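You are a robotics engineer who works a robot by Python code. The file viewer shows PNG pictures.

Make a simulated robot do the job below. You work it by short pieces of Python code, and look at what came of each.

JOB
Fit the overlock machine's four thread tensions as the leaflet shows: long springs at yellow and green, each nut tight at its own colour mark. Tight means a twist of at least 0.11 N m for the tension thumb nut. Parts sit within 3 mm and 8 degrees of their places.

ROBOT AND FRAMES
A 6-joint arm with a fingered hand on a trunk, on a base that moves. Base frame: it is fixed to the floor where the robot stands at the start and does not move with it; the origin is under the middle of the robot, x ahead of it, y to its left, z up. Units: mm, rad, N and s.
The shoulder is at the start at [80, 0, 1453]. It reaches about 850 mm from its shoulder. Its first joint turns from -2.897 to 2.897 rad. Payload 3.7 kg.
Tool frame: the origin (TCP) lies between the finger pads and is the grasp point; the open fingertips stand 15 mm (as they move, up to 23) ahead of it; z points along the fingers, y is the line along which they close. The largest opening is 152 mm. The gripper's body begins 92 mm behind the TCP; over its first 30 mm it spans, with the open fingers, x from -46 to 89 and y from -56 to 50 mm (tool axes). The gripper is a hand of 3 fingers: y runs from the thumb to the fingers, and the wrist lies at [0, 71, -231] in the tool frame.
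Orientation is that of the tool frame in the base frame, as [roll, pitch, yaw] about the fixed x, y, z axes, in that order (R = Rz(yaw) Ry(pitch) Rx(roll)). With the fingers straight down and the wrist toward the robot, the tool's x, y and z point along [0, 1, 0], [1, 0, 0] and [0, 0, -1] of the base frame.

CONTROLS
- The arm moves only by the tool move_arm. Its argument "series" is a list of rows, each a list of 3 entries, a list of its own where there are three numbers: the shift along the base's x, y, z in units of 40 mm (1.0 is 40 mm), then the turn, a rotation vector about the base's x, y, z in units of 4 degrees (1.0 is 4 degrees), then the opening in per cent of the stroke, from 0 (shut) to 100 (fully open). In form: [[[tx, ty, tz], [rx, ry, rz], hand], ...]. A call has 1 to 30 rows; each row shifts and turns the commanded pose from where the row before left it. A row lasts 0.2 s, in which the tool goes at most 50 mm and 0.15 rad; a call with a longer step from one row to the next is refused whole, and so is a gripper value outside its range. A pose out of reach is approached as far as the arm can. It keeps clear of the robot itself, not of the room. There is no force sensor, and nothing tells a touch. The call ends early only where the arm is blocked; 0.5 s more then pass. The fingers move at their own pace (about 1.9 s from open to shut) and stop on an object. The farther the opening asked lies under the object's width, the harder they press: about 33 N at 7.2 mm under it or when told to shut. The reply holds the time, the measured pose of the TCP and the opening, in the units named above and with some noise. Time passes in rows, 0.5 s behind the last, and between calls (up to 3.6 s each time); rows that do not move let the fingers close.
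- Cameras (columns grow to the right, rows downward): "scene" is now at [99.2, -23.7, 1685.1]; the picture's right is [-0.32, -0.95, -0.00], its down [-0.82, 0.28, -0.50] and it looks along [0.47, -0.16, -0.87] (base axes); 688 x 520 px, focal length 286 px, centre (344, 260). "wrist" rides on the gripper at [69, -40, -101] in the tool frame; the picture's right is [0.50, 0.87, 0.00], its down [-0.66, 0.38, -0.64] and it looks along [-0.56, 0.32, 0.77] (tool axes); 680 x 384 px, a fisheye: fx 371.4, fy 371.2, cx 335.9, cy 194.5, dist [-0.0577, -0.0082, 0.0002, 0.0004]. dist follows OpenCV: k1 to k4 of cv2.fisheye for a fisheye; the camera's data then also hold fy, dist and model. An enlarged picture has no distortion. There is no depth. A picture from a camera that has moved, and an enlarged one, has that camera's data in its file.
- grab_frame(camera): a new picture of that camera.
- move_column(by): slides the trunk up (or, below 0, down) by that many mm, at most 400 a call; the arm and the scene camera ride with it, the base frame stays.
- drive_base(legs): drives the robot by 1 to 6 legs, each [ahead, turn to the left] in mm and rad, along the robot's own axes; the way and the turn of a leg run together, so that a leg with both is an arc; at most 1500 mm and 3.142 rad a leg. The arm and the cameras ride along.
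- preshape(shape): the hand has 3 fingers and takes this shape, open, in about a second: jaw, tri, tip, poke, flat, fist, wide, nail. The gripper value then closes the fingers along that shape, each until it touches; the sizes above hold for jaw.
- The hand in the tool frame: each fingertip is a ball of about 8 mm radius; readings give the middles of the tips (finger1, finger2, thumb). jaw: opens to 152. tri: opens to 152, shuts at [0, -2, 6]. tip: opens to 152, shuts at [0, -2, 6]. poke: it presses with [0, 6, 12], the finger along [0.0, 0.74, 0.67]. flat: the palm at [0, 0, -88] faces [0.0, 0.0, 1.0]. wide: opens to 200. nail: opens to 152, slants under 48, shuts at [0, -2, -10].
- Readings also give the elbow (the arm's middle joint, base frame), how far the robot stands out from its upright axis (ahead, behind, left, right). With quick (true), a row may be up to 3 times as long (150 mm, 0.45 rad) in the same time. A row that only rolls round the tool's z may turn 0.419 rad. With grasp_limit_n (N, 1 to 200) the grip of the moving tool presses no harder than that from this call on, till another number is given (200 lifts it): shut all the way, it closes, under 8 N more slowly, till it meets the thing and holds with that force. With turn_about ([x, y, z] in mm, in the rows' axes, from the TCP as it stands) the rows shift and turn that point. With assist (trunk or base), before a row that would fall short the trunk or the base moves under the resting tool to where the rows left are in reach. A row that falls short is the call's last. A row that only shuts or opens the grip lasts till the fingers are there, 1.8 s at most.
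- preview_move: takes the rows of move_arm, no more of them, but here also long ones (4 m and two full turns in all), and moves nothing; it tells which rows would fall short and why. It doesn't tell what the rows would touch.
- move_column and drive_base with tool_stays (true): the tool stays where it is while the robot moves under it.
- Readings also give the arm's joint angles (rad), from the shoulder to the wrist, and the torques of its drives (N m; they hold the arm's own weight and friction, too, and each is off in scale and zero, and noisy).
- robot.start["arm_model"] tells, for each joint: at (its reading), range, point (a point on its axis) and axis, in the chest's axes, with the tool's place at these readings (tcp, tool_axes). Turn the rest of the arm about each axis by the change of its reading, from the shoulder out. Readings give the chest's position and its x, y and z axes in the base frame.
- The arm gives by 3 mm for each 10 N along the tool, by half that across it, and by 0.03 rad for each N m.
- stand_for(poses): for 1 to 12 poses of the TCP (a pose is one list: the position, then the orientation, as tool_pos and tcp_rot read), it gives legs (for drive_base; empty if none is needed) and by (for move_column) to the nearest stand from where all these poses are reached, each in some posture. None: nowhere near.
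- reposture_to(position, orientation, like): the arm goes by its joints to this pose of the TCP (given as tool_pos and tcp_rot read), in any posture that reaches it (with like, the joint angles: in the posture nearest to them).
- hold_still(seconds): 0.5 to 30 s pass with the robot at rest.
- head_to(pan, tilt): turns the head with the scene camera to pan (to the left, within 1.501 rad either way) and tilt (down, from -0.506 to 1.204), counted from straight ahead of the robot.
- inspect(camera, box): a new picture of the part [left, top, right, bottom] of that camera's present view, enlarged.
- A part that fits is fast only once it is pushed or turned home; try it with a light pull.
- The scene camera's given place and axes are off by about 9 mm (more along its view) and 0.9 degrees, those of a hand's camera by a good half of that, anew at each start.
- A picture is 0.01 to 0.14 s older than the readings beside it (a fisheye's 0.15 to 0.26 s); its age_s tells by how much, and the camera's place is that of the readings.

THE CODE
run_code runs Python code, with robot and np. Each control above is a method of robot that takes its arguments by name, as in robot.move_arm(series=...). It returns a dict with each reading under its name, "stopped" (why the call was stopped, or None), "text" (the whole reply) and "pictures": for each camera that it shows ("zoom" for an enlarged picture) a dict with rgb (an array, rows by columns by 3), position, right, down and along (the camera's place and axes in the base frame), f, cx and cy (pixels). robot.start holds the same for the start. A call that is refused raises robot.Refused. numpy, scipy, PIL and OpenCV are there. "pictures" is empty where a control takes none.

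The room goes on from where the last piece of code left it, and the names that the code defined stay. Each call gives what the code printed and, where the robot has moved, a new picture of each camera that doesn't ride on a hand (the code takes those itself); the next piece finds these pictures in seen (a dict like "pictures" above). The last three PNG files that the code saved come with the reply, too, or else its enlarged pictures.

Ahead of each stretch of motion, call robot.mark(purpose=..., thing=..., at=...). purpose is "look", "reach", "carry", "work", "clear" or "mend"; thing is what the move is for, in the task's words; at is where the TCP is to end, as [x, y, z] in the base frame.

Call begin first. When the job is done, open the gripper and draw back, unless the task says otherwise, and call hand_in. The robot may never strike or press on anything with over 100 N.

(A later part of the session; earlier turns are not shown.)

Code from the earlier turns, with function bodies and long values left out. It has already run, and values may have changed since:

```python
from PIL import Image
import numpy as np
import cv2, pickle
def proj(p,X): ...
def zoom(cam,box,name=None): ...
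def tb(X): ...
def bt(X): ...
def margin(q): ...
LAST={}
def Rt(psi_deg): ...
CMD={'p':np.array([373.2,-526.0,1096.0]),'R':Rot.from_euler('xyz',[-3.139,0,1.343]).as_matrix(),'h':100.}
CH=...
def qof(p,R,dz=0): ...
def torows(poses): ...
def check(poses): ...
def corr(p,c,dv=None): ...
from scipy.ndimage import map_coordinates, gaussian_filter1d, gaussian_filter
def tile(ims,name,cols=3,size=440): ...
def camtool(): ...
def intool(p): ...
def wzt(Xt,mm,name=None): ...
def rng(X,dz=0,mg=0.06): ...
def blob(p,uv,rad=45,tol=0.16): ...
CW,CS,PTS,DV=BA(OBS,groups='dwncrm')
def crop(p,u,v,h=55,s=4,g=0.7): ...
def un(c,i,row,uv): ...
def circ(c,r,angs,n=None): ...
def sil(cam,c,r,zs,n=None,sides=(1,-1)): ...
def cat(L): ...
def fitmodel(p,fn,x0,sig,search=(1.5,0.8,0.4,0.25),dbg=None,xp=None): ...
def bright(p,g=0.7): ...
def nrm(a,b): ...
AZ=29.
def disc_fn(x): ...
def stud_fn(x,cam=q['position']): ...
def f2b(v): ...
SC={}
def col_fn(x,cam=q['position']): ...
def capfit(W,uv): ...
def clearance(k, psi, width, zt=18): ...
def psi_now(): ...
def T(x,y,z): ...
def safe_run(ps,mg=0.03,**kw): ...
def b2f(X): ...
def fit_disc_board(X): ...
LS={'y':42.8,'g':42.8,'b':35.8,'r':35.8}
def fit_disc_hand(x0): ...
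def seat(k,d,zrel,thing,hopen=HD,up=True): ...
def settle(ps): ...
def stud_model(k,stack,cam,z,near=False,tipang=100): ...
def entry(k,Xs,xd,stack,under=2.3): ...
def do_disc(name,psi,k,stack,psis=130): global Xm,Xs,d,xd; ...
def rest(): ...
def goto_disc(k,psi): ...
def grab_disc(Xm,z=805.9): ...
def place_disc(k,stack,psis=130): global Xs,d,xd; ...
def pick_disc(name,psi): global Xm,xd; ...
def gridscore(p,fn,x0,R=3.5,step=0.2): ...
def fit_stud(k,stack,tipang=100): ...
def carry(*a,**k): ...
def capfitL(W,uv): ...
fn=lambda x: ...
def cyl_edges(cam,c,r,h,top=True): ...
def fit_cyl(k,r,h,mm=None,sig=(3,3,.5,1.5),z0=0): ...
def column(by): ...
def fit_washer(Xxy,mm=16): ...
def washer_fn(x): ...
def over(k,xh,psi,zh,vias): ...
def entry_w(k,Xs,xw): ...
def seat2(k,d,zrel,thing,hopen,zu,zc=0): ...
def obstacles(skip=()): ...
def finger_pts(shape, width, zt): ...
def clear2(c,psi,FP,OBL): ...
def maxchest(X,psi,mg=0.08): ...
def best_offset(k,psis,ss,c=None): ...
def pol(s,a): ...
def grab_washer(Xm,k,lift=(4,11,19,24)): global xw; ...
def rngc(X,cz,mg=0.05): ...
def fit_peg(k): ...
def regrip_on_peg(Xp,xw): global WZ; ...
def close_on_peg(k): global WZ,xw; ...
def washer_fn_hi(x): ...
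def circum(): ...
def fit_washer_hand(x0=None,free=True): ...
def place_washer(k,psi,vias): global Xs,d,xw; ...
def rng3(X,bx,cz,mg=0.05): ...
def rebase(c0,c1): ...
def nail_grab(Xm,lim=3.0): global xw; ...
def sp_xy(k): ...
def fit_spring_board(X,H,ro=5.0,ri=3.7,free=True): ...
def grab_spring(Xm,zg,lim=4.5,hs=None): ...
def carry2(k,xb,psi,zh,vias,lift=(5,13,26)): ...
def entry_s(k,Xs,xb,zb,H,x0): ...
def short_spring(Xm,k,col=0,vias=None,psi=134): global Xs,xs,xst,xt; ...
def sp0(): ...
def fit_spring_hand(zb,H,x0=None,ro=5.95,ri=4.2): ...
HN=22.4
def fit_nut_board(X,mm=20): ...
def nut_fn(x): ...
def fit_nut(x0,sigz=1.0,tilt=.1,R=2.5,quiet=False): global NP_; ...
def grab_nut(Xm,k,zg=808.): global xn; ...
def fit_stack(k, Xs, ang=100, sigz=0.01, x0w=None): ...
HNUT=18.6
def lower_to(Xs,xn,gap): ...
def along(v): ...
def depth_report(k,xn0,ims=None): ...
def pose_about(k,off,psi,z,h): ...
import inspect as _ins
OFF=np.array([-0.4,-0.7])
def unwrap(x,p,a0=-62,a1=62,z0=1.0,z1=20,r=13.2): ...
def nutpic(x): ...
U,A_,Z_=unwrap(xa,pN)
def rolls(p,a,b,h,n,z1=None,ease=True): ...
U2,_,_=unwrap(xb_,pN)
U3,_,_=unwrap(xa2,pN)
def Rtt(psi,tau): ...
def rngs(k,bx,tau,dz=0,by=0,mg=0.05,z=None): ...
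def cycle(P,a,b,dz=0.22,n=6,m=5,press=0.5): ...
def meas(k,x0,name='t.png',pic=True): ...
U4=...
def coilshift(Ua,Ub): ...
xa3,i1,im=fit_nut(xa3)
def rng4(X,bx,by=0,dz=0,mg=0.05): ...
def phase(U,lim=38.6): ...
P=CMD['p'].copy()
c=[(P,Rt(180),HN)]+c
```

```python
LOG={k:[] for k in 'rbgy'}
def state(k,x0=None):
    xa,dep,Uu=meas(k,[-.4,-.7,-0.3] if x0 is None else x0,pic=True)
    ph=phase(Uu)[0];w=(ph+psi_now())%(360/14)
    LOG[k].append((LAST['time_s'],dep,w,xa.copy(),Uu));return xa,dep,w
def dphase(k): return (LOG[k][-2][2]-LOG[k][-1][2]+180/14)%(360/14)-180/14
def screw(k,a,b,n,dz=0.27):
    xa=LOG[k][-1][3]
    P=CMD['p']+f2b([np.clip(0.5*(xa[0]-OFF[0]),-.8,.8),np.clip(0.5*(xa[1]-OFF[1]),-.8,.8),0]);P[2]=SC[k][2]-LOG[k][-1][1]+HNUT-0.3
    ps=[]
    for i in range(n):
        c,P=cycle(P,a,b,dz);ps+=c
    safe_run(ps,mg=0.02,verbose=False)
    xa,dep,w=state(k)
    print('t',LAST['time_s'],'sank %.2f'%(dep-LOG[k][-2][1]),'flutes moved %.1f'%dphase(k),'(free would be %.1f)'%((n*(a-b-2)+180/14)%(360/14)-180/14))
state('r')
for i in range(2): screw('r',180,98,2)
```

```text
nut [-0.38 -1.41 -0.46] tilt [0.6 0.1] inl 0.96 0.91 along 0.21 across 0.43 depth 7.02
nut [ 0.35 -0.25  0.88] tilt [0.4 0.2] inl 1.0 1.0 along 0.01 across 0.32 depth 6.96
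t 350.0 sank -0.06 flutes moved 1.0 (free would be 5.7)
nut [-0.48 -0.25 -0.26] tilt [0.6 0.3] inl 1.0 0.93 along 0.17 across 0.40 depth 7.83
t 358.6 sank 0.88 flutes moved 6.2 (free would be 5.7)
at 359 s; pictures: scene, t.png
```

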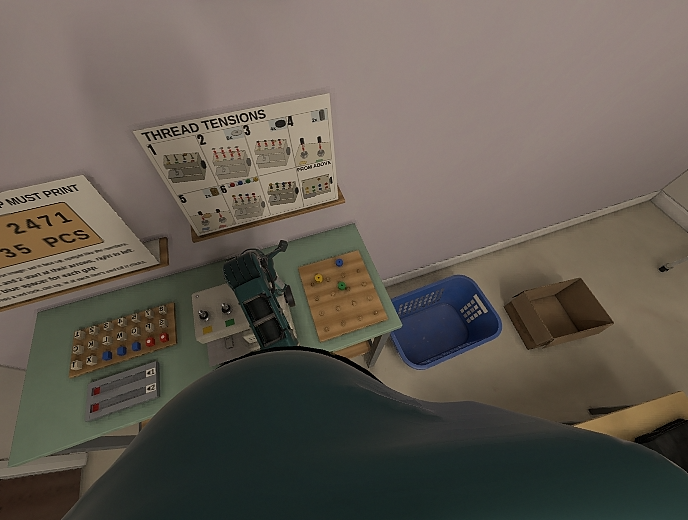

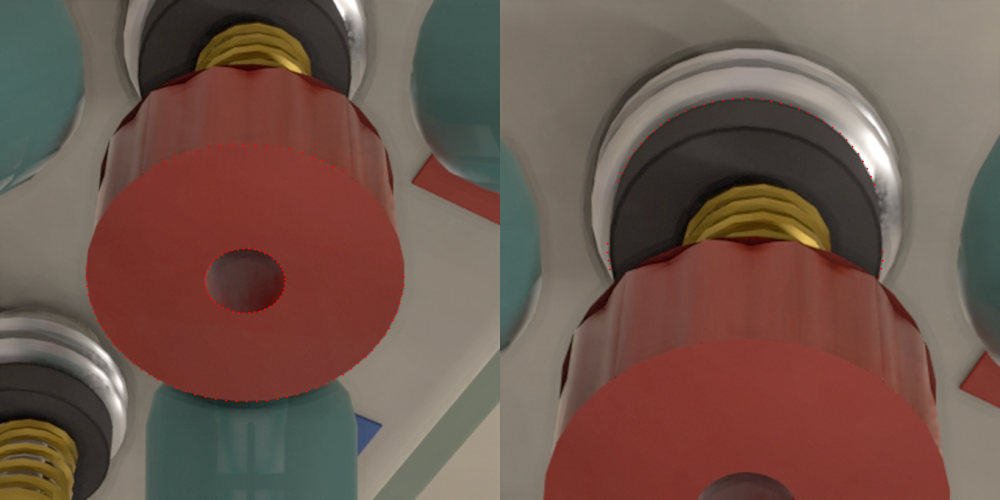

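```python
def coil(k,i=-2,j=-1):
    Ua,Ub=LOG[k][i][4],LOG[k][j][4]
    a=cv2.cvtColor(np.ascontiguousarray(Ua[0:45,200:320]),cv2.COLOR_RGB2GRAY).astype(np.float32);b=cv2.cvtColor(np.ascontiguousarray(Ub[:64,170:350]),cv2.COLOR_RGB2GRAY).astype(np.float32)
    b=np.pad(b,((6,0),(0,0)),mode='edge')
    m=cv2.matchTemplate(b,a,cv2.TM_CCOEFF_NORMED)[:18];j,i=np.unravel_index(m.argmax(),m.shape);j=int(np.clip(j,1,len(m)-2))
    y=m[j-1:j+2,i];return round(float((j-6+0.5*(y[0]-y[2])/(y[0]-2*y[1]+y[2]))*0.1),2),round(float(m.max()),2)
print(coil('r',0,1),coil('r',1,2))
def screw(k,a,b,n,dz=0.22,gl=None):
    xa=LOG[k][-1][3]
    P=CMD['p']+f2b([np.clip(0.3*(xa[0]-OFF[0]),-.8,.8),np.clip(0.3*(xa[1]-OFF[1]),-.8,.8),0]);P[2]+=np.clip(0.3*(xa[2]+0.2),-.5,.5)
    ps=[]
    for i in range(n):
        c,P=cycle(P,a,b,dz);ps+=c
    safe_run(ps,mg=0.02,verbose=False,**({} if gl is None else {'grasp_limit_n':gl}))
    xa,dep,w=state(k)
    print('t',LAST['time_s'],'z %.2f'%CMD['p'][2],'sank %.2f'%(dep-LOG[k][-2][1]),'coil',coil(k),'flutes moved %.1f'%dphase(k),'(free would be %.1f)'%((n*(a-b-2)+180/14)%(360/14)-180/14))
    return dphase(k),coil(k)[0]
for i in range(2):
    dp,cs=screw('r',180,98,2)
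    if cs<0.2 or abs(dp-5.7)>4: break
```

```text
(0.34, 0.99) (0.55, 0.98)
nut [-0.62 -0.43  0.35] tilt [0.4 0.3] inl 1.0 1.0 along 0.02 across 0.29 depth 7.88
t 367.1 z 997.75 sank 0.05 coil (0.12, 0.99) flutes moved 4.5 (free would be 5.7)
at 367 s; pictures: scene, t.png
```

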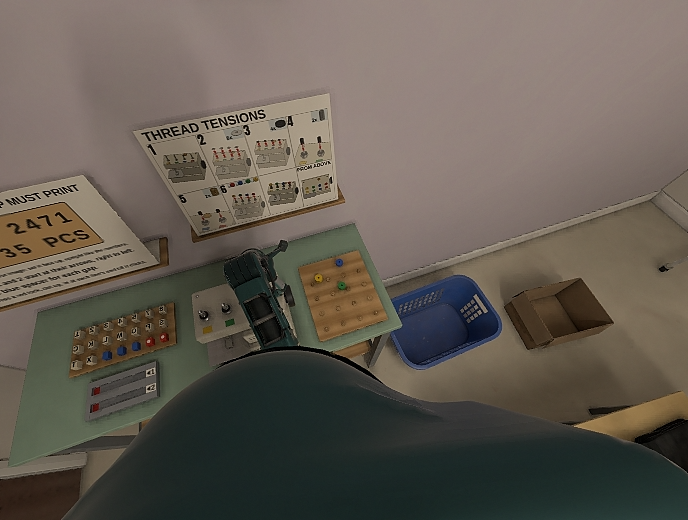

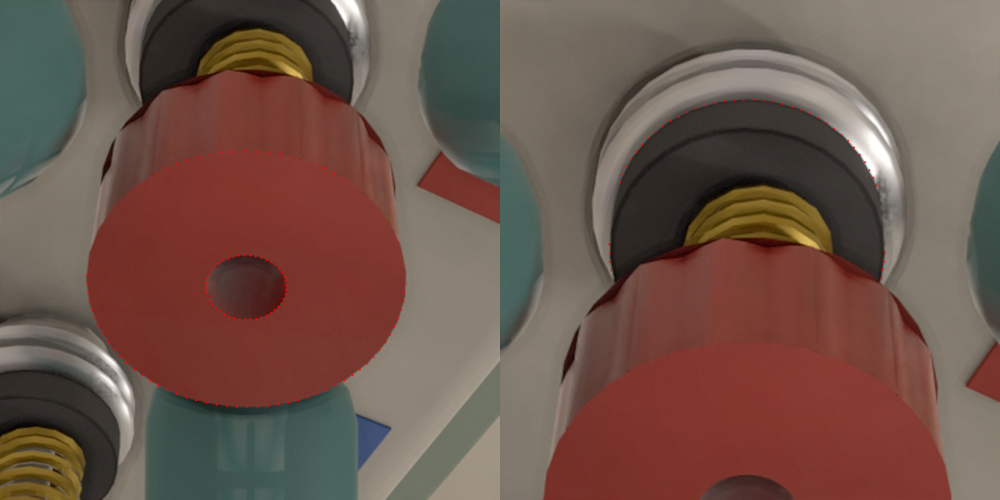

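```python
Image.fromarray(np.clip(np.vstack([u[:100] for u in [U,U3]+[l[4] for l in LOG['r']]]).astype(float)*2,0,255).astype(np.uint8)).resize((1000,1200)).save('u.png')
for l in LOG['r']: print(l[0],round(l[1],2),round(l[2],1),l[3].round(3))
print(LAST['text'])
```

```text
341.5 7.02 19.2 [-0.38 -1.41 -0.46  0.01  0.  ]
350.0 6.96 18.3 [ 0.35 -0.25  0.88  0.01  0.  ]
358.6 7.83 12.1 [-0.48 -0.25 -0.26  0.01  0.01]
367.1 7.88 7.6 [-0.62 -0.43  0.35  0.01  0.01]
time_s: 367.1
tool_pos: [584.3, -62.9, 998.5]
tcp_rot: [-3.139, -0.003, -1.797]
gripper_width: 34.8
shape: jaw
fingertips: [[21.2, 13.1, 5.8], [-22.2, 12.5, 6.1], [0.0, -25.0, 6.0]]
joint angles: [-0.192, 0.143, 0.0, 1.89, -0.129, -1.346, -2.969]
joint torques: [1.31, 8.64, 1.91, 6.74, -0.08, 0.81, 0.31]
elbow: [264.5, -36.9, 1147.0]
joints allow a turn about the tool's z of: [1.396, 0.0]
trunk travel left (down, up): [-837.0, 3.0]
robot x, y, heading: [108.5, -17.4, -0.233]
stands out: [548.0, 268.0, 304.0, 304.0]
chest position: [105.7, -15.9, 1476.2]
chest axes: [[0.974, -0.2267, 0.0], [0.2267, 0.974, 0.0001], [-0.0001, -0.0001, 1.0]]
head pan, tilt: [-0.328, 1.047]
at 367 s; pictures: u.png
```

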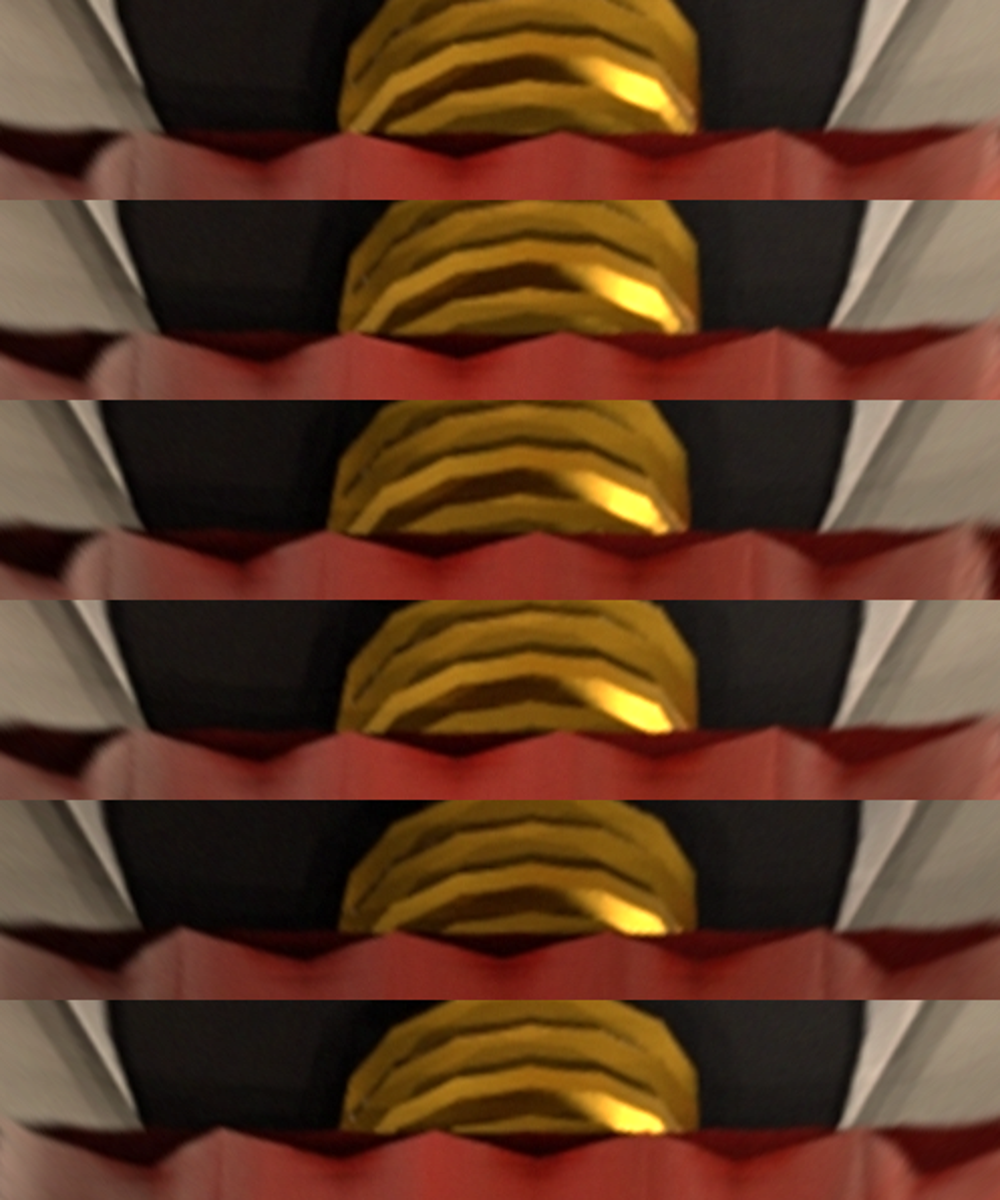

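```python
def snug(k,a,ang=38.6,gl=14):
    P=CMD['p'].copy()
    r=safe_run([(P,Rt(a),0)]+rolls(P-[0,0,.3],a,a-ang,0,5),mg=0.02,grasp_limit_n=gl)
    print('w',r['gripper_width'],r['fingertips'],r['joint torques'])
    xa,i1,im=fit_nut([-.4,-.7,0]);Uu,_,_=unwrap(xa,nutpic(xa));ph=phase(Uu,26);w=(ph[0]+psi_now())%(360/14)
    d=(LOG[k][-1][2]-w+180/14)%(360/14)-180/14
    print('flutes moved %.1f (free would be +-12.9)'%d,ph)
    Image.fromarray(np.clip(np.vstack([LOG[k][-1][4],Uu]).astype(float)*2,0,255).astype(np.uint8)).resize((1000,760)).save('u.png')
    return d,w,xa,Uu
d,w,xs,Us=snug('r',180)
```

```text
t 369.6 tcp(table) [583.24  72.81 998.2 ] err [0.8  1.56 0.75] mrad [-5.01 -2.68  2.75] w 21.6 chest [ 105.6  -15.8 1476.2] stopped None
w 21.6 [[16.4, 9.3, 5.5], [-16.2, 9.2, 5.5], [-0.5, -17.2, 6.5]] [1.19, 10.11, 1.94, 6.31, -0.57, 0.62, 0.38]
nut [ 0.14 -0.91  0.5 ] tilt [0.4  0.38] inl 1.0 w 21.6 tips (array([ 0.13, -1.04]), np.float64(18.250876938650244))
flutes moved 12.6 (free would be +-12.9) (np.float64(7.933813549283154), np.float64(0.40919394932930997), np.float64(0.14836798671694978))
at 370 s; pictures: scene, u.png
```

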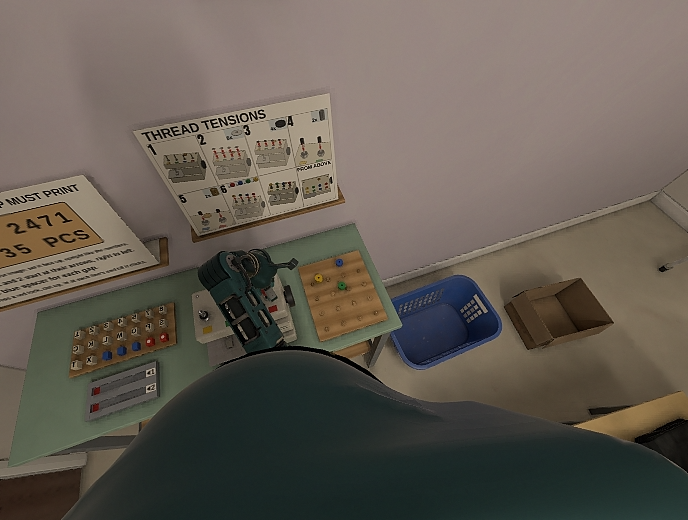

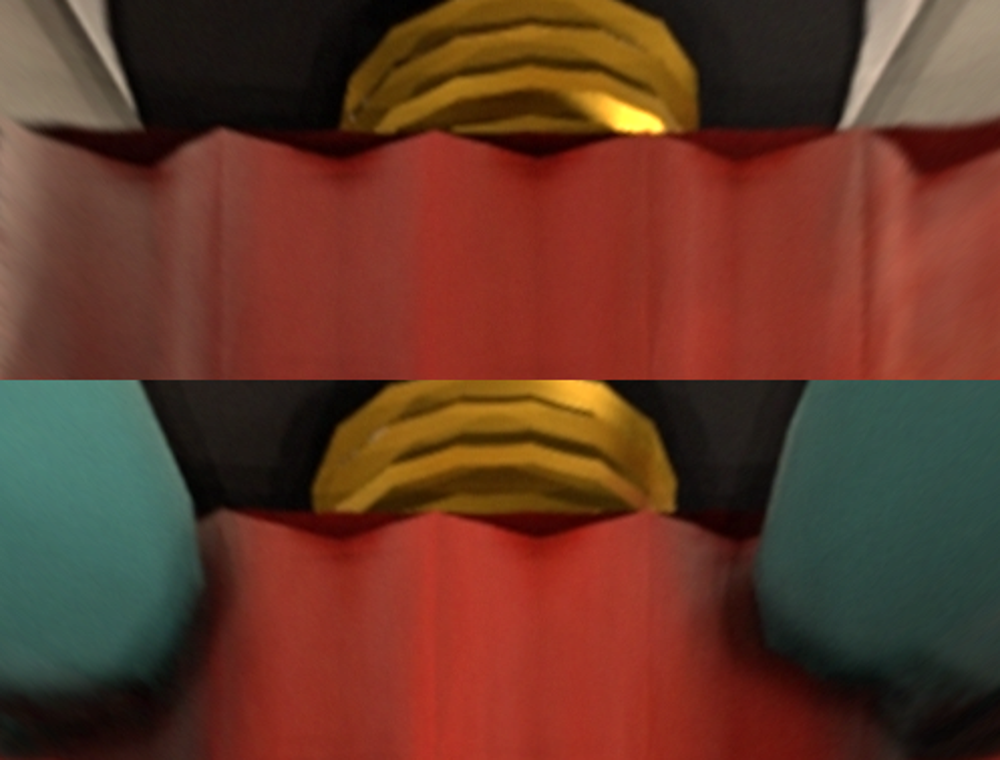

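```python
P=CMD['p'].copy()
ps=rolls(P,psi_now(),98,0,4)+[(P,Rt(98),HN)]+rolls(P,98,180,HN,5,z1=P[2]+.1)
c,P=cycle(ps[-1][0],180,98);ps+=c
safe_run(ps,mg=0.02,grasp_limit_n=10,verbose=False)
state('r');print(dphase('r'),coil('r'))
for i in range(3):
    if abs(dphase('r')-5.7)>3.5: break
    dp,cs=screw('r',180,98,2)
```

```text
nut [-0.14 -1.02 -0.08] tilt [0.7 0.3] inl 1.0 1.0 along 0.05 across 0.38 depth 8.69
6.194582150260345 (0.69, 0.99)
nut [ 0.16 -1.15 -0.76] tilt [0.7 0.2] inl 1.0 0.84 along 0.32 across 0.41 depth 9.41
t 386.4 z 996.92 sank 0.72 coil (0.52, 0.99) flutes moved 9.0 (free would be 5.7)
nut [-0.3  -0.42 -0.76] tilt [0.5 0.2] inl 1.0 0.8 along 0.49 across 0.39 depth 9.79
t 394.8 z 996.32 sank 0.39 coil (0.2, 0.99) flutes moved 0.8 (free would be 5.7)
at 395 s; pictures: scene, t.png
```

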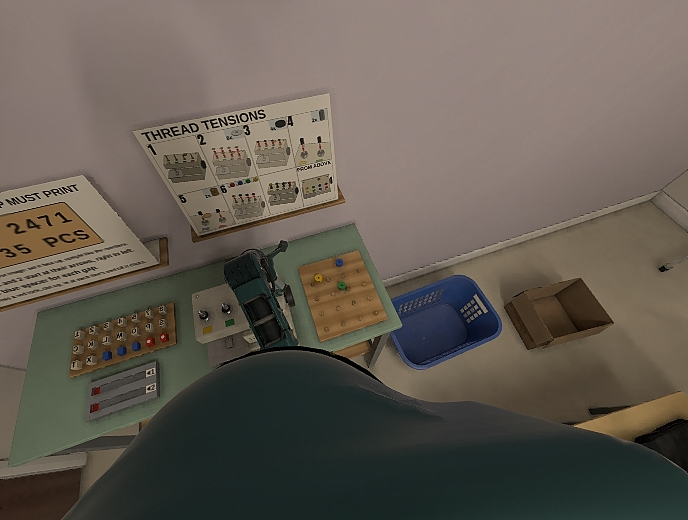

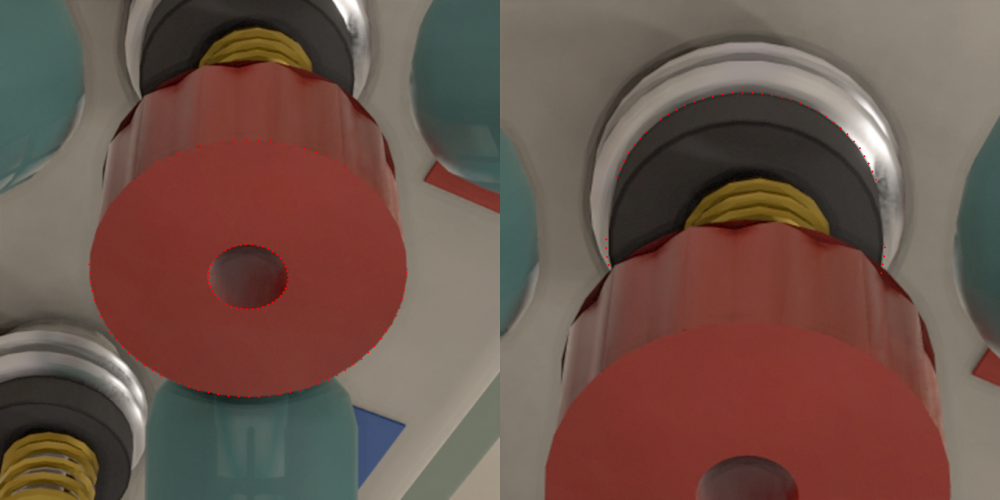

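```python
Image.fromarray(np.clip(np.vstack([u[:100] for u in [l[4] for l in LOG['r'][-6:]]]).astype(float)*2,0,255).astype(np.uint8)).resize((1000,1200)).save('u.png')
def phase(U,lim=38.6):
    # outline of the lit flank against the dark notches: a zigzag with the flutes' period
    g=np.log(U.astype(float).sum(2)+30);g=gaussian_filter(g,(0.8,2))
    rows=np.where((Z_<14.3)&(Z_>11))[0];d=np.gradient(g,axis=0)[rows];d=np.clip(d,0,None)**2
    zz=(d*Z_[rows][:,None]).sum(0)/(d.sum(0)+1e-9)
    m=np.abs(A_)<=lim;a=np.radians(A_[m]);M=np.c_[np.cos(14*a),np.sin(14*a),np.ones(m.sum()),a*a]
    s=np.linalg.lstsq(M,zz[m],rcond=None)[0];res=zz[m]-M@s
    return np.degrees(np.arctan2(s[1],s[0]))/14,np.hypot(s[0],s[1]),res.std()
for l in LOG['r']: print(l[0],round(l[1],2),round(l[2],1),np.round(phase(l[4]),2),np.round(phase(l[4],26),2))
```

```text
341.5 7.02 19.2 [-4.6   0.57  0.18] [-4.57  0.53  0.21]
350.0 6.96 18.3 [-7.34  0.52  0.18] [-7.18  0.45  0.19]
358.6 7.83 12.1 [12.44  0.39  0.23] [11.9   0.34  0.23]
367.1 7.88 7.6 [7.36 0.46 0.23] [6.79 0.49 0.24]
377.3 8.69 1.4 [1.76 0.5  0.25] [2.63 0.45 0.26]
386.4 9.41 18.1 [-8.55  0.64  0.21] [-8.87  0.66  0.24]
394.8 9.79 17.3 [-9.1   0.64  0.21] [-9.41  0.66  0.24]
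at 395 s; pictures: u.png
```

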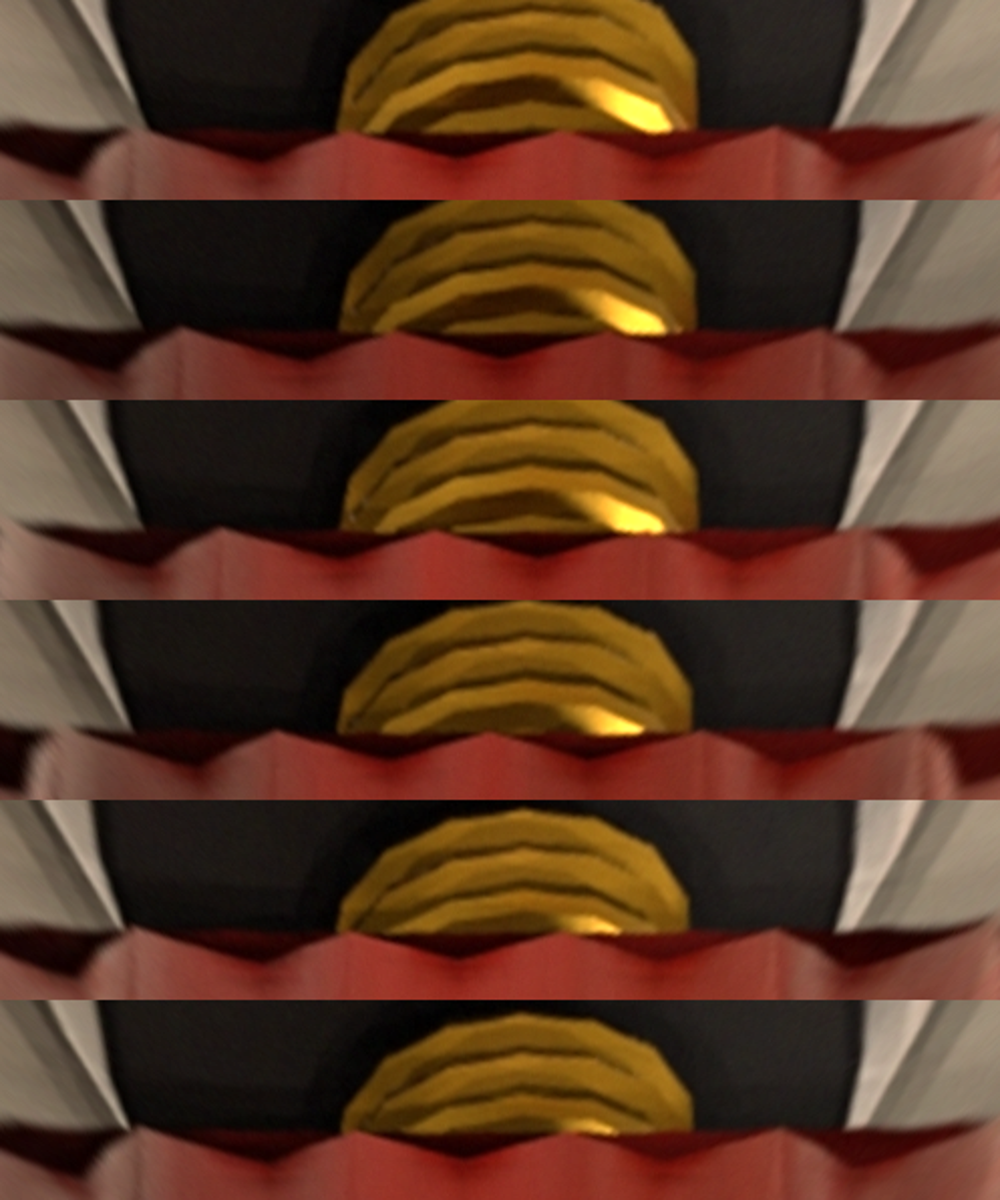

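```python
robot.mark(purpose='work',thing='tighten the red nut',at=[float(a) for a in CMD['p']])
l=LOG['r'][-1];LOG['r'][-1]=(l[0],l[1],(phase(l[4],26)[0]+psi_now())%(360/14),l[3],l[4])
d,w,xs,Us=snug('r',180,gl=14)
def readings(n=12):
    rs=[robot.grab_frame(camera='wrist') for i in range(n)]
    return rs
rs=readings(4)
print(rs[0].keys())
for r in rs: print(r.get('time_s'),r.get('joint torques'),r.get('tcp_rot'))
```

```text
t 397.3 tcp(table) [583.3   72.11 997.3 ] err [0.98 1.04 1.28] mrad [-3.27 -0.02 -3.25] w 20.6 chest [ 105.6  -16.2 1476.2] stopped None
w 20.6 [[14.4, 8.6, 6.4], [-16.3, 9.6, 5.1], [0.3, -16.7, 6.0]] [0.49, 11.7, 2.04, 6.93, -0.1, 1.03, 0.49]
nut [-0.98 -1.24 -0.58] tilt [0.55 0.36] inl 1.0 w 20.6 tips (array([-1.22, -0.73]), np.float64(17.49407439302782))
flutes moved -12.7 (free would be +-12.9) (np.float64(-9.572671765666886), np.float64(0.6008497176685614), np.float64(0.16127298939064402))
dict_keys(['stopped', 'text', 'taken', 'pictures'])
None None None
None None None
None None None
None None None
at 397 s; pictures: scene, u.png
```

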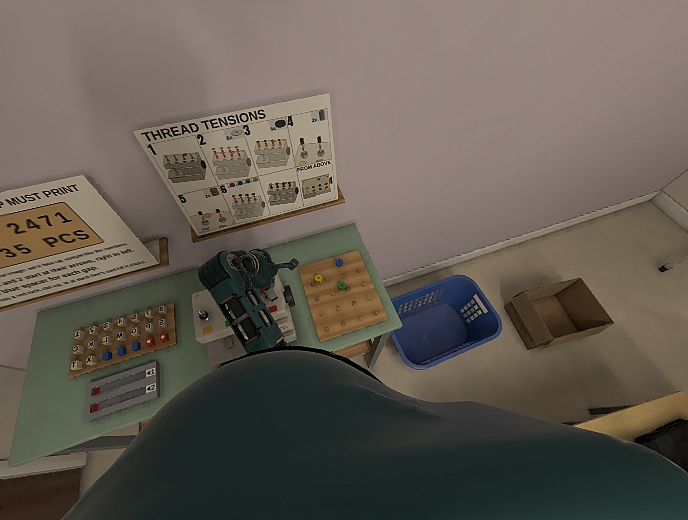

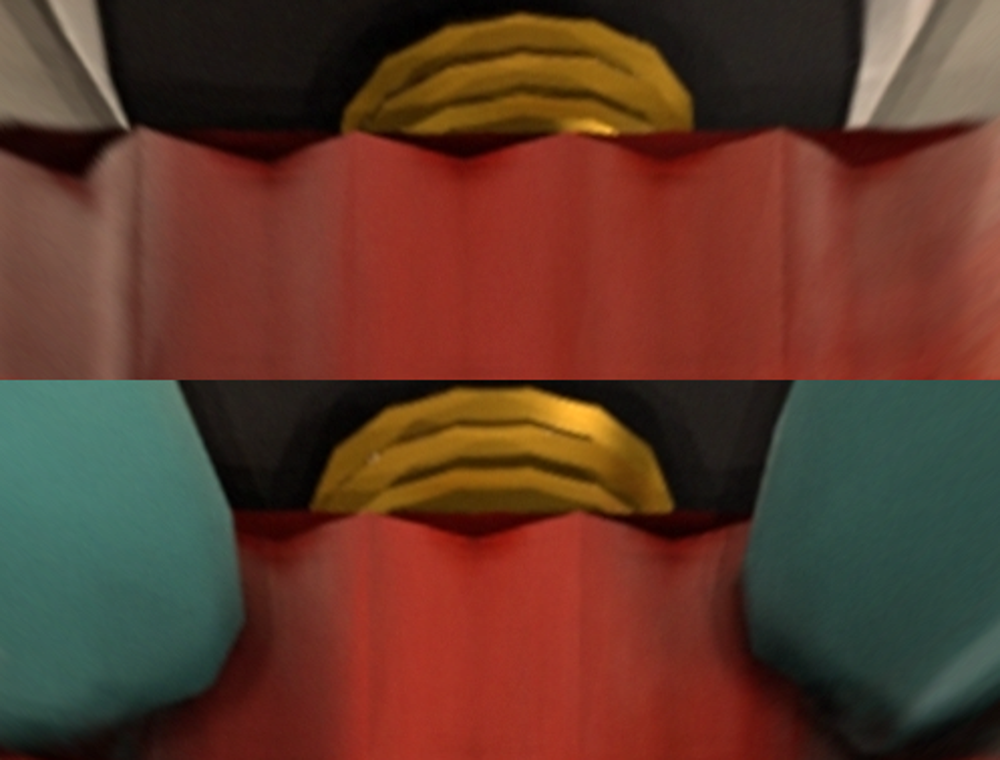

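```python
robot.mark(purpose='work',thing='screw the red nut down',at=[float(a) for a in CMD['p']])
P=CMD['p'].copy()
r=safe_run(rolls(P,psi_now(),102.8,0,4),mg=0.02)
print(r['fingertips'],r['joint torques'])
def gphase(name=None):
    xa,i1,im=fit_nut([-.4,-.7,0],quiet=True);Uu,_,_=unwrap(xa,nutpic(xa));ph=phase(Uu,26);print('nut',xa[:3].round(2),'inl',round(i1,2),'phase in hand',np.round(ph,2));return ph[0],xa,Uu
ph,xs2,Us2=gphase()
Image.fromarray(np.clip(np.vstack([Us,Us2]).astype(float)*2,0,255).astype(np.uint8)).resize((1000,760)).save('u.png')
```

```text
t 398.6 tcp(table) [582.32  72.8  997.1 ] err [0.18 1.94 1.08] mrad [-0.58  1.   -0.74] w 20.4 chest [ 105.3  -16.2 1476.2] stopped None
[[14.4, 8.6, 6.4], [-16.3, 9.6, 5.1], [0.3, -16.7, 6.0]] [0.29, 12.64, 1.93, 6.61, -0.47, 1.17, 0.74]
nut [-0.98 -1.26 -0.57] inl 1.0 phase in hand [-9.86  0.56  0.22]
at 399 s; pictures: scene, u.png
```

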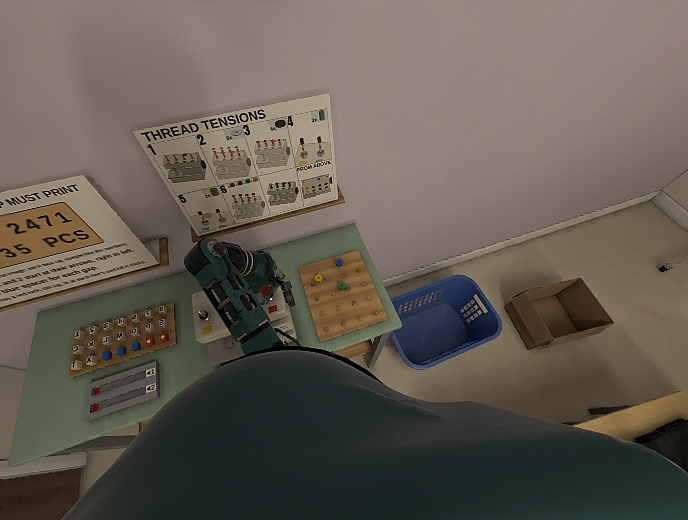

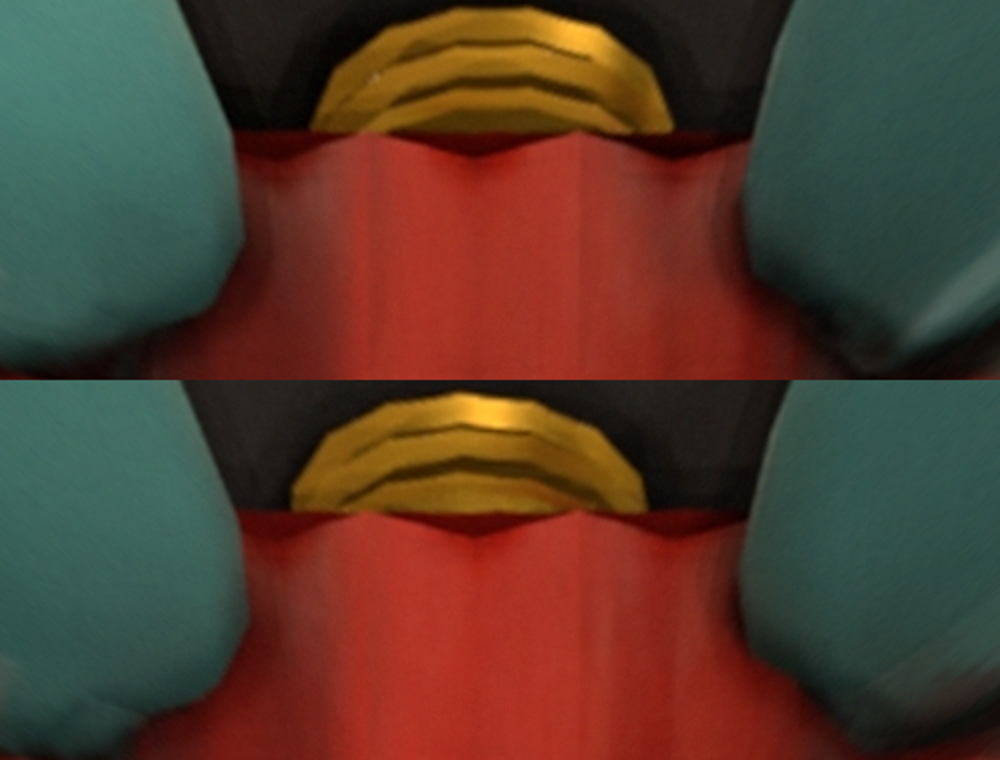

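```python
PER=360/14
def wrap(x): return (x+PER/2)%PER-PER/2
G={'r':[(psi_now(),ph,xs2,Us2)]}
def restroke(k,a,b,dz=0.2,gl=None):
    P=CMD['p'].copy();b0=psi_now()
    Pu=P+[0,0,.4];Pd=P-[0,0,dz]
    ps=[(P,CMD['R'],HN)]+rolls(P,b0,a,HN,5,z1=Pu[2])+[(Pu,Rt(a),0)]+rolls(P,a,b,0,6,z1=Pd[2])
    r=safe_run(ps,mg=0.02,verbose=False,**({} if gl is None else {'grasp_limit_n':gl}))
    ph,xa,Uu=gphase();G[k].append((psi_now(),ph,xa,Uu))
    d=wrap(G[k][-2][0]+G[k][-2][1]-psi_now()-ph);fr=wrap(a-b-1)
    print('t',r['time_s'],'z %.2f'%CMD['p'][2],'flutes moved %.1f, free %.1f'%(d,fr),r['fingertips'],r['joint torques'])
    return d,fr
for i in range(8):
    d,fr=restroke('r',180,111,gl=12)
    if abs(wrap(d-fr))>4.5: break
```

```text
nut [-0.57 -0.51 -0.76] inl 0.99 phase in hand [-9.1   0.53  0.22]
t 403.7 z 995.82 flutes moved -9.0, free -9.1 [[16.1, 9.3, 6.0], [-15.9, 9.1, 5.6], [1.2, -18.2, 6.5]] [2.42, 12.14, 2.06, 6.34, -1.31, 0.58, 0.35]
nut [-1.43 -0.99 -0.65] inl 1.0 phase in hand [6.01 0.51 0.15]
t 408.4 z 995.62 flutes moved 10.6, free -9.1 [[14.4, 8.1, 4.9], [-16.6, 10.2, 6.5], [-0.2, -17.2, 5.0]] [1.56, 13.04, 2.04, 6.78, -0.99, 0.88, 0.59]
at 408 s; pictures: scene, 796_zoom.png, 799_zoom.png, 800_zoom.png
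```

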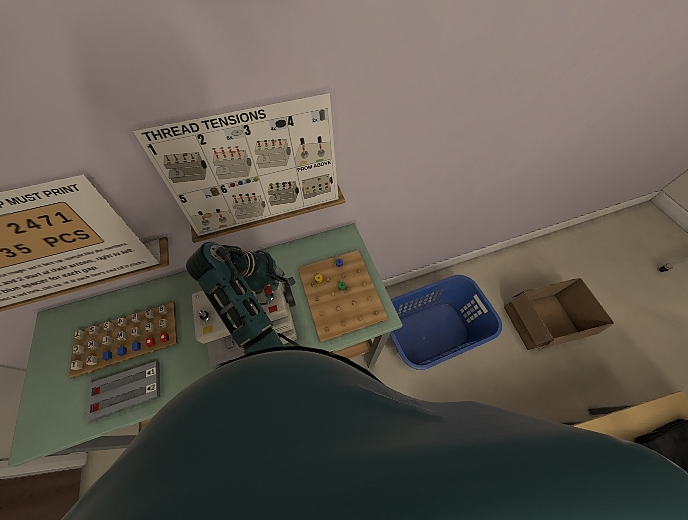

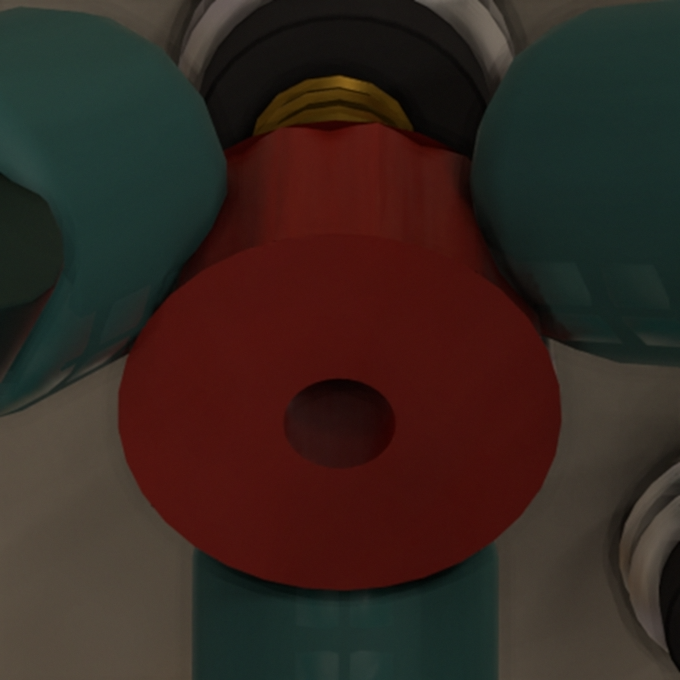

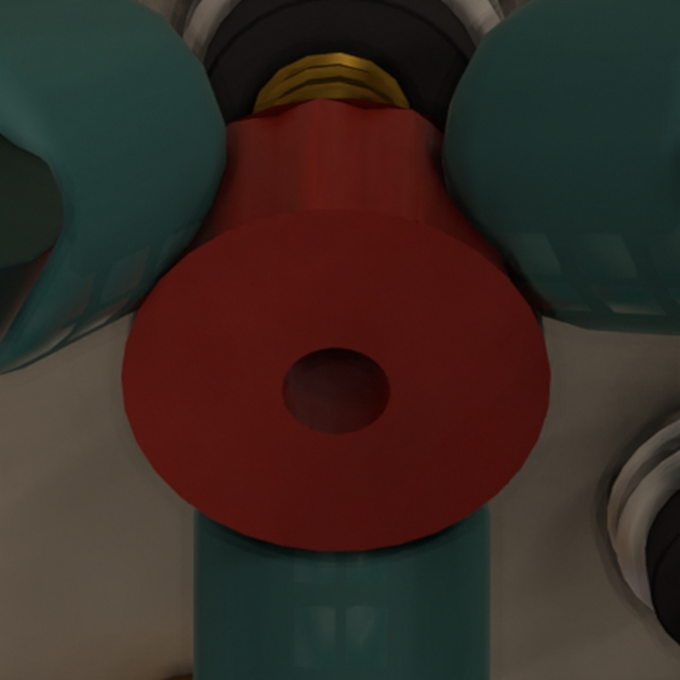

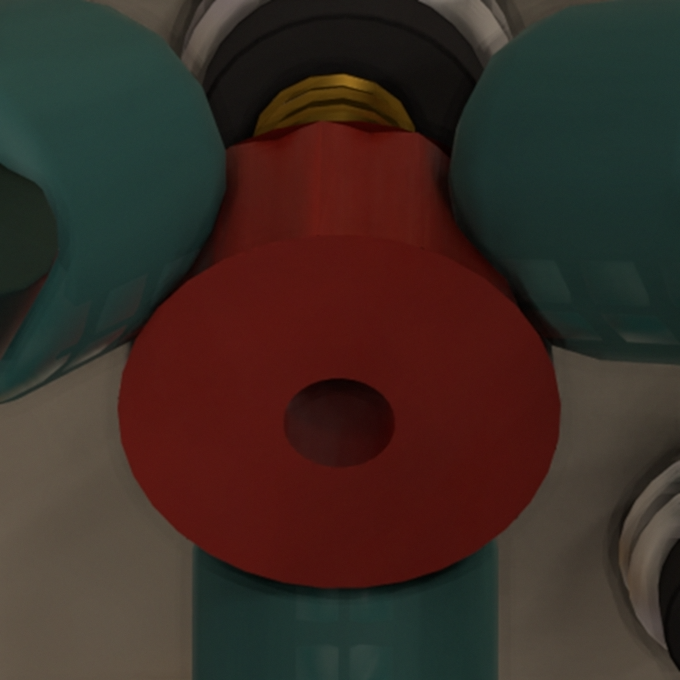

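```python
def more(k,b,n=2):
    P=CMD['p'].copy();a=psi_now()
    r=safe_run(rolls(P,a,b,0,n,ease=False),mg=0.02,verbose=False)
    ph,xa,Uu=gphase();G[k].append((psi_now(),ph,xa,Uu))
    s=wrap(ph-G[k][-2][1]);print('hand turned %.1f, slip in the hand %.1f'%(a-b,s),r['fingertips'],r['joint torques'])
    Image.fromarray(np.clip(np.vstack([G[k][-2][3],Uu]).astype(float)*2,0,255).astype(np.uint8)).resize((1000,760)).save('u.png')
    return s
s=more('r',99)
```

```text
nut [-1.26 -0.97 -0.58] inl 0.98 phase in hand [6.32 0.5  0.17]
hand turned 12.0, slip in the hand 0.3 [[15.1, 7.9, 4.7], [-16.2, 8.5, 5.5], [-0.2, -17.2, 5.0]] [1.86, 12.61, 1.97, 6.08, -0.99, 0.7, 0.59]
at 409 s; pictures: scene, u.png
```

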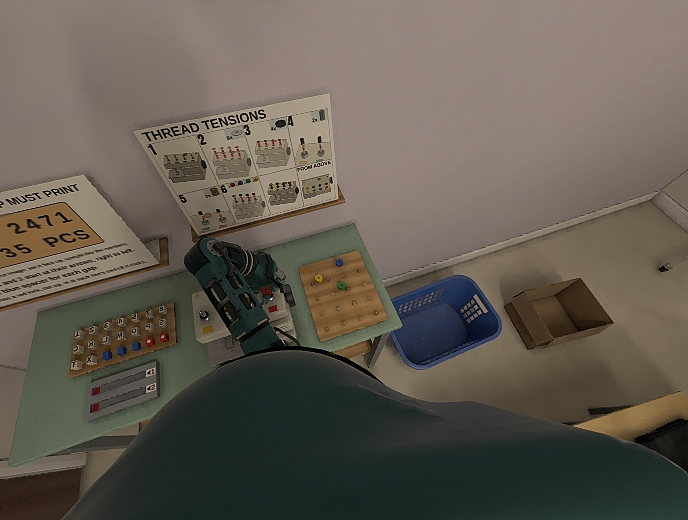

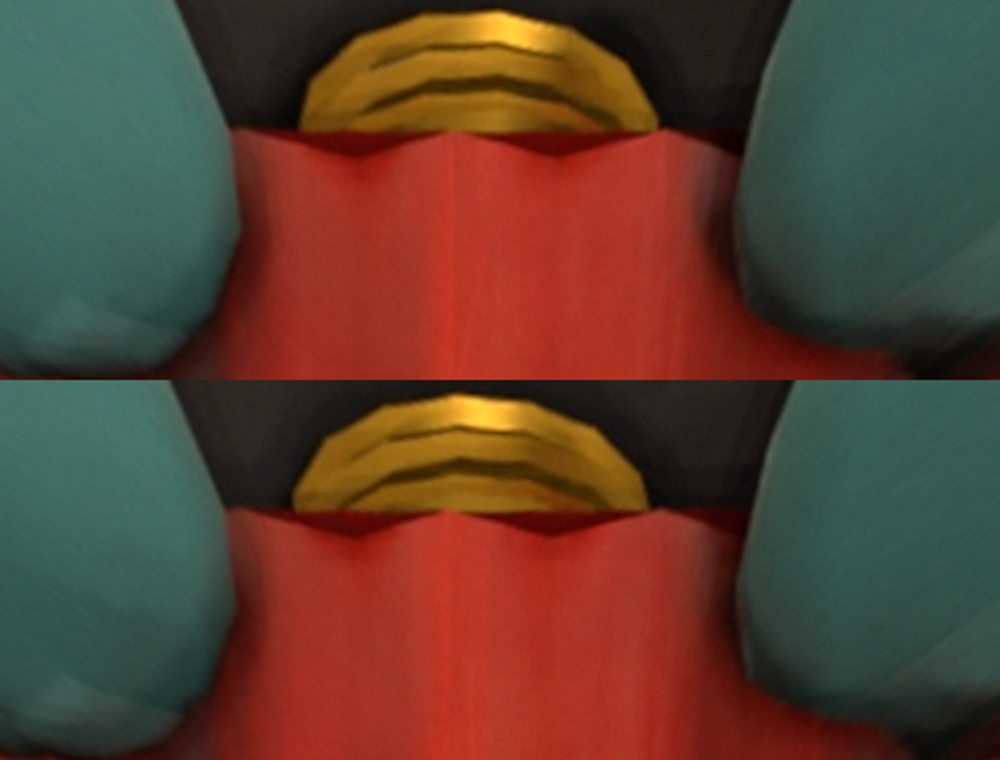

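```python
def springtop(Uu):
    g=Uu[:,225:275].astype(float).sum(2);g=gaussian_filter(g,(0.7,3))
    out=[]
    for c in range(g.shape[1]):
        col=g[:45,c];thr=0.5*(col[:45].max()*0.6+col.min());j=np.argmax(col>thr)
        out.append(np.nan if j==0 else j-1+(thr-col[j-1])/(col[j]-col[j-1]))
    return 20-0.1*np.nanmin(out) if np.isfinite(out).any() else np.nan
def edge(Uu):
    g=Uu[:,200:300].astype(float);r=gaussian_filter(g[...,1]/(g[...,0]+10),(0.5,1));d=-np.gradient(r,axis=0)[55:75].mean(1);j=d.argmax();return 20-0.1*(55+j+0.5*(d[j-1]-d[j+1])/(d[j-1]-2*d[j]+d[j+1]))
rows=[(180,l[3],l[4]) for l in LOG['r']]+[(141,xs,Us)]+[(g[0],g[2],g[3]) for g in G['r']]
for psi,x,u in rows:
    ta=along(x[3:5])[0];print(round(psi),'along %.2f z %.2f tilt %.2f'%(along(x[:2])[0],x[2],np.degrees(ta)),'top %.2f edge %.2f'%(springtop(u),edge(u)),'corr %.2f'%(springtop(u)-31*ta))
```

```text
180 along -1.02 z -0.46 tilt 0.57 top nan edge 13.38 corr nan
180 along 0.19 z 0.88 tilt 0.51 top nan edge 13.40 corr nan
180 along -0.54 z -0.26 tilt 0.68 top nan edge 13.35 corr nan
180 along -0.75 z 0.35 tilt 0.49 top nan edge 13.37 corr nan
180 along -0.62 z -0.08 tilt 0.72 top 20.00 edge 13.35 corr 19.61
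180 along -0.41 z -0.76 tilt 0.75 top 19.63 edge 13.35 corr 19.22
180 along -0.47 z -0.76 tilt 0.57 top 19.42 edge 13.37 corr 19.11
141 along -1.46 z -0.58 tilt 0.65 top 19.70 edge 13.44 corr 19.35
103 along -1.47 z -0.57 tilt 0.49 top 19.45 edge 13.39 corr 19.19
111 along -0.75 z -0.76 tilt 0.46 top 19.40 edge 13.45 corr 19.15
111 along -1.73 z -0.65 tilt 0.43 top 19.51 edge 13.44 corr 19.28
99 along -1.57 z -0.58 tilt 0.47 top 19.37 edge 13.44 corr 19.11
at 409 s; pictures: none, as the robot has not moved
```

```python
ims=[]
xa,i1,im=fit_nut([-1.2,-1,-.6]);ims.append(im)
k='r';z=SC[k][2]-CMD['p'][2]-(LS[k]-12.4)
p=wzt(np.array([xa[0],-xa[1],-z]),17);q=intool(p);im2=bright(p,.6)
fn=lambda x:cat([circ(x[:3]-[0,0,5.1],11,AZ+np.arange(-55,56,4))])
xw,i2=fitmodel(q,fn,gridscore(q,fn,np.r_[xa[0]-.3,xa[1]+.1,z],R=1.6),[3,3,.01],search=(.8,.4,.25),dbg=im2);ims.append(im2)
a,c=along(xw[:2]-xa[:2]);dep=LS[k]-12.4+HNUT-((xa[2]-z)+a/0.79)
print(xw,i2,a,c,'depth',dep,'corr',dep-(0.1-0.4*(xa[2]+0.2)))
tile(ims,'t.png',2,680)
ps_=robot.grab_frame(camera='scene')['pictures']['scene']
u=proj(corr(ps_,CS),SC['r']);print(u)
zoom('scene',[u[0]-28,u[1]-18,u[0]+20,u[1]+18],'a.png');None
```

```text
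nut [-1.28 -0.97 -0.63] tilt [0.31 0.4 ] inl 0.98 w 21.8 tips (array([-0.7 , -0.32]), np.float64(17.525752171990703))
[ -0.67  -0.9  -31.62] 1.0 0.5687142058100144 -0.23620372594181566 depth 10.292424972907295 corr 10.021496930009155
[267.88 291.52]
at 409 s; pictures: t.png, a.png
```

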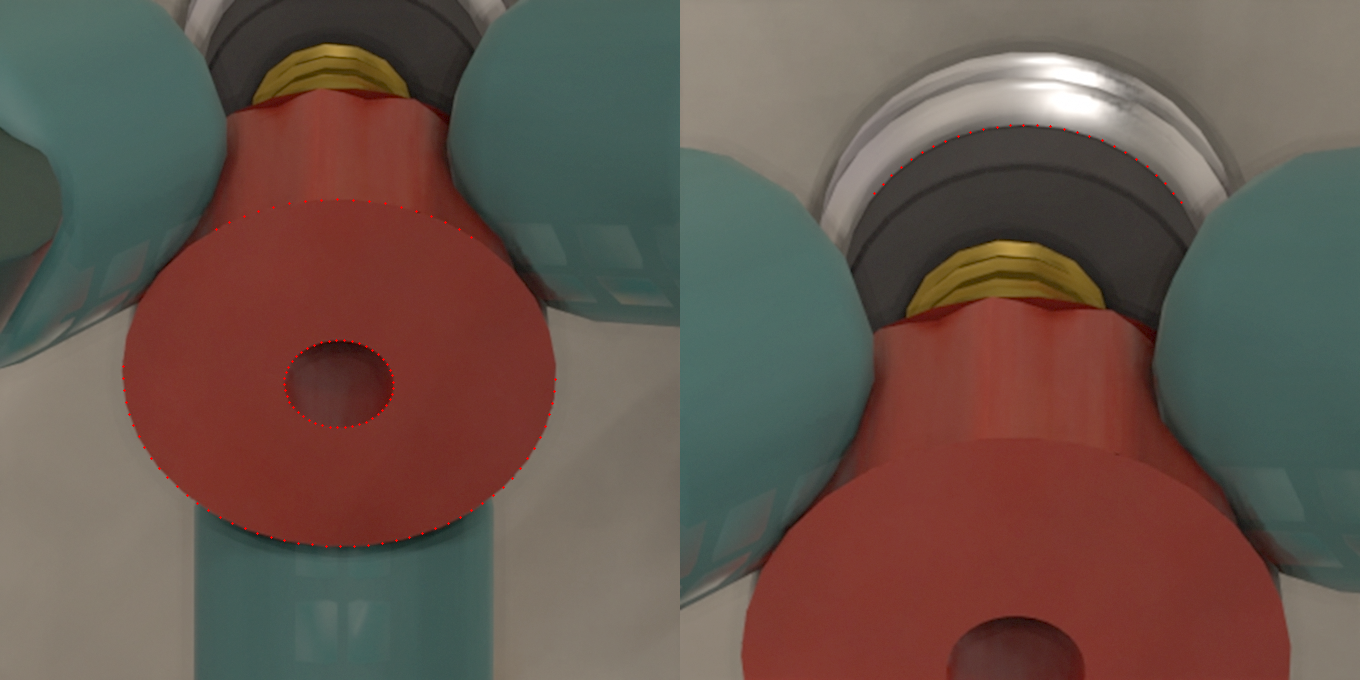

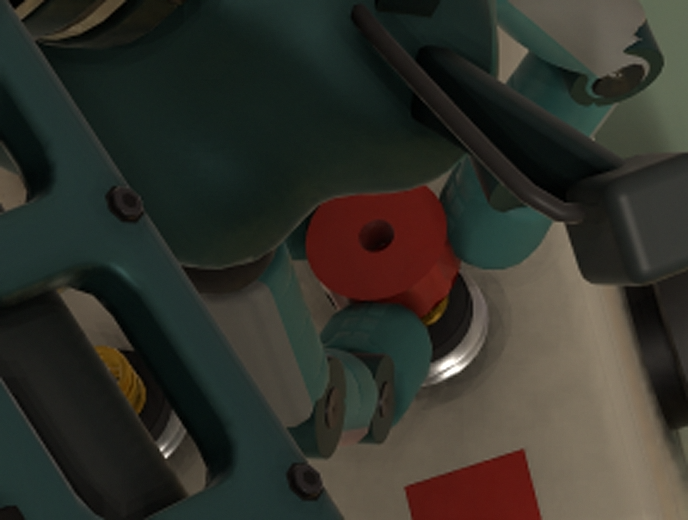

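```python
def depc(k): l=LOG[k][-1];return l[1]-(0.1-0.4*(l[3][2]+0.2))
P=CMD['p'].copy()
ps=[(P,CMD['R'],HN)]+rolls(P,psi_now(),180,HN,5,z1=P[2]+.2)
c,P=cycle(ps[-1][0],180,98);ps+=c
safe_run(ps,mg=0.02,grasp_limit_n=10,verbose=False)
state('r');print('depth',depc('r'))
screw('r',180,98,2);print('depth',depc('r'))
```

```text
nut [-0.21 -0.5  -1.17] tilt [0.6 0.2] inl 1.0 0.73 along 0.77 across 0.43 depth 10.54
depth 10.05459010381772
nut [-0.17 -0.34 -1.25] tilt [0.7 0.4] inl 1.0 0.61 along 1.03 across 0.43 depth 11.00
t 424.7 z 994.86 sank 0.46 coil (-0.22, 0.99) flutes moved 12.2 (free would be 5.7)
depth 10.483097019337622
at 425 s; pictures: scene, t.png
```

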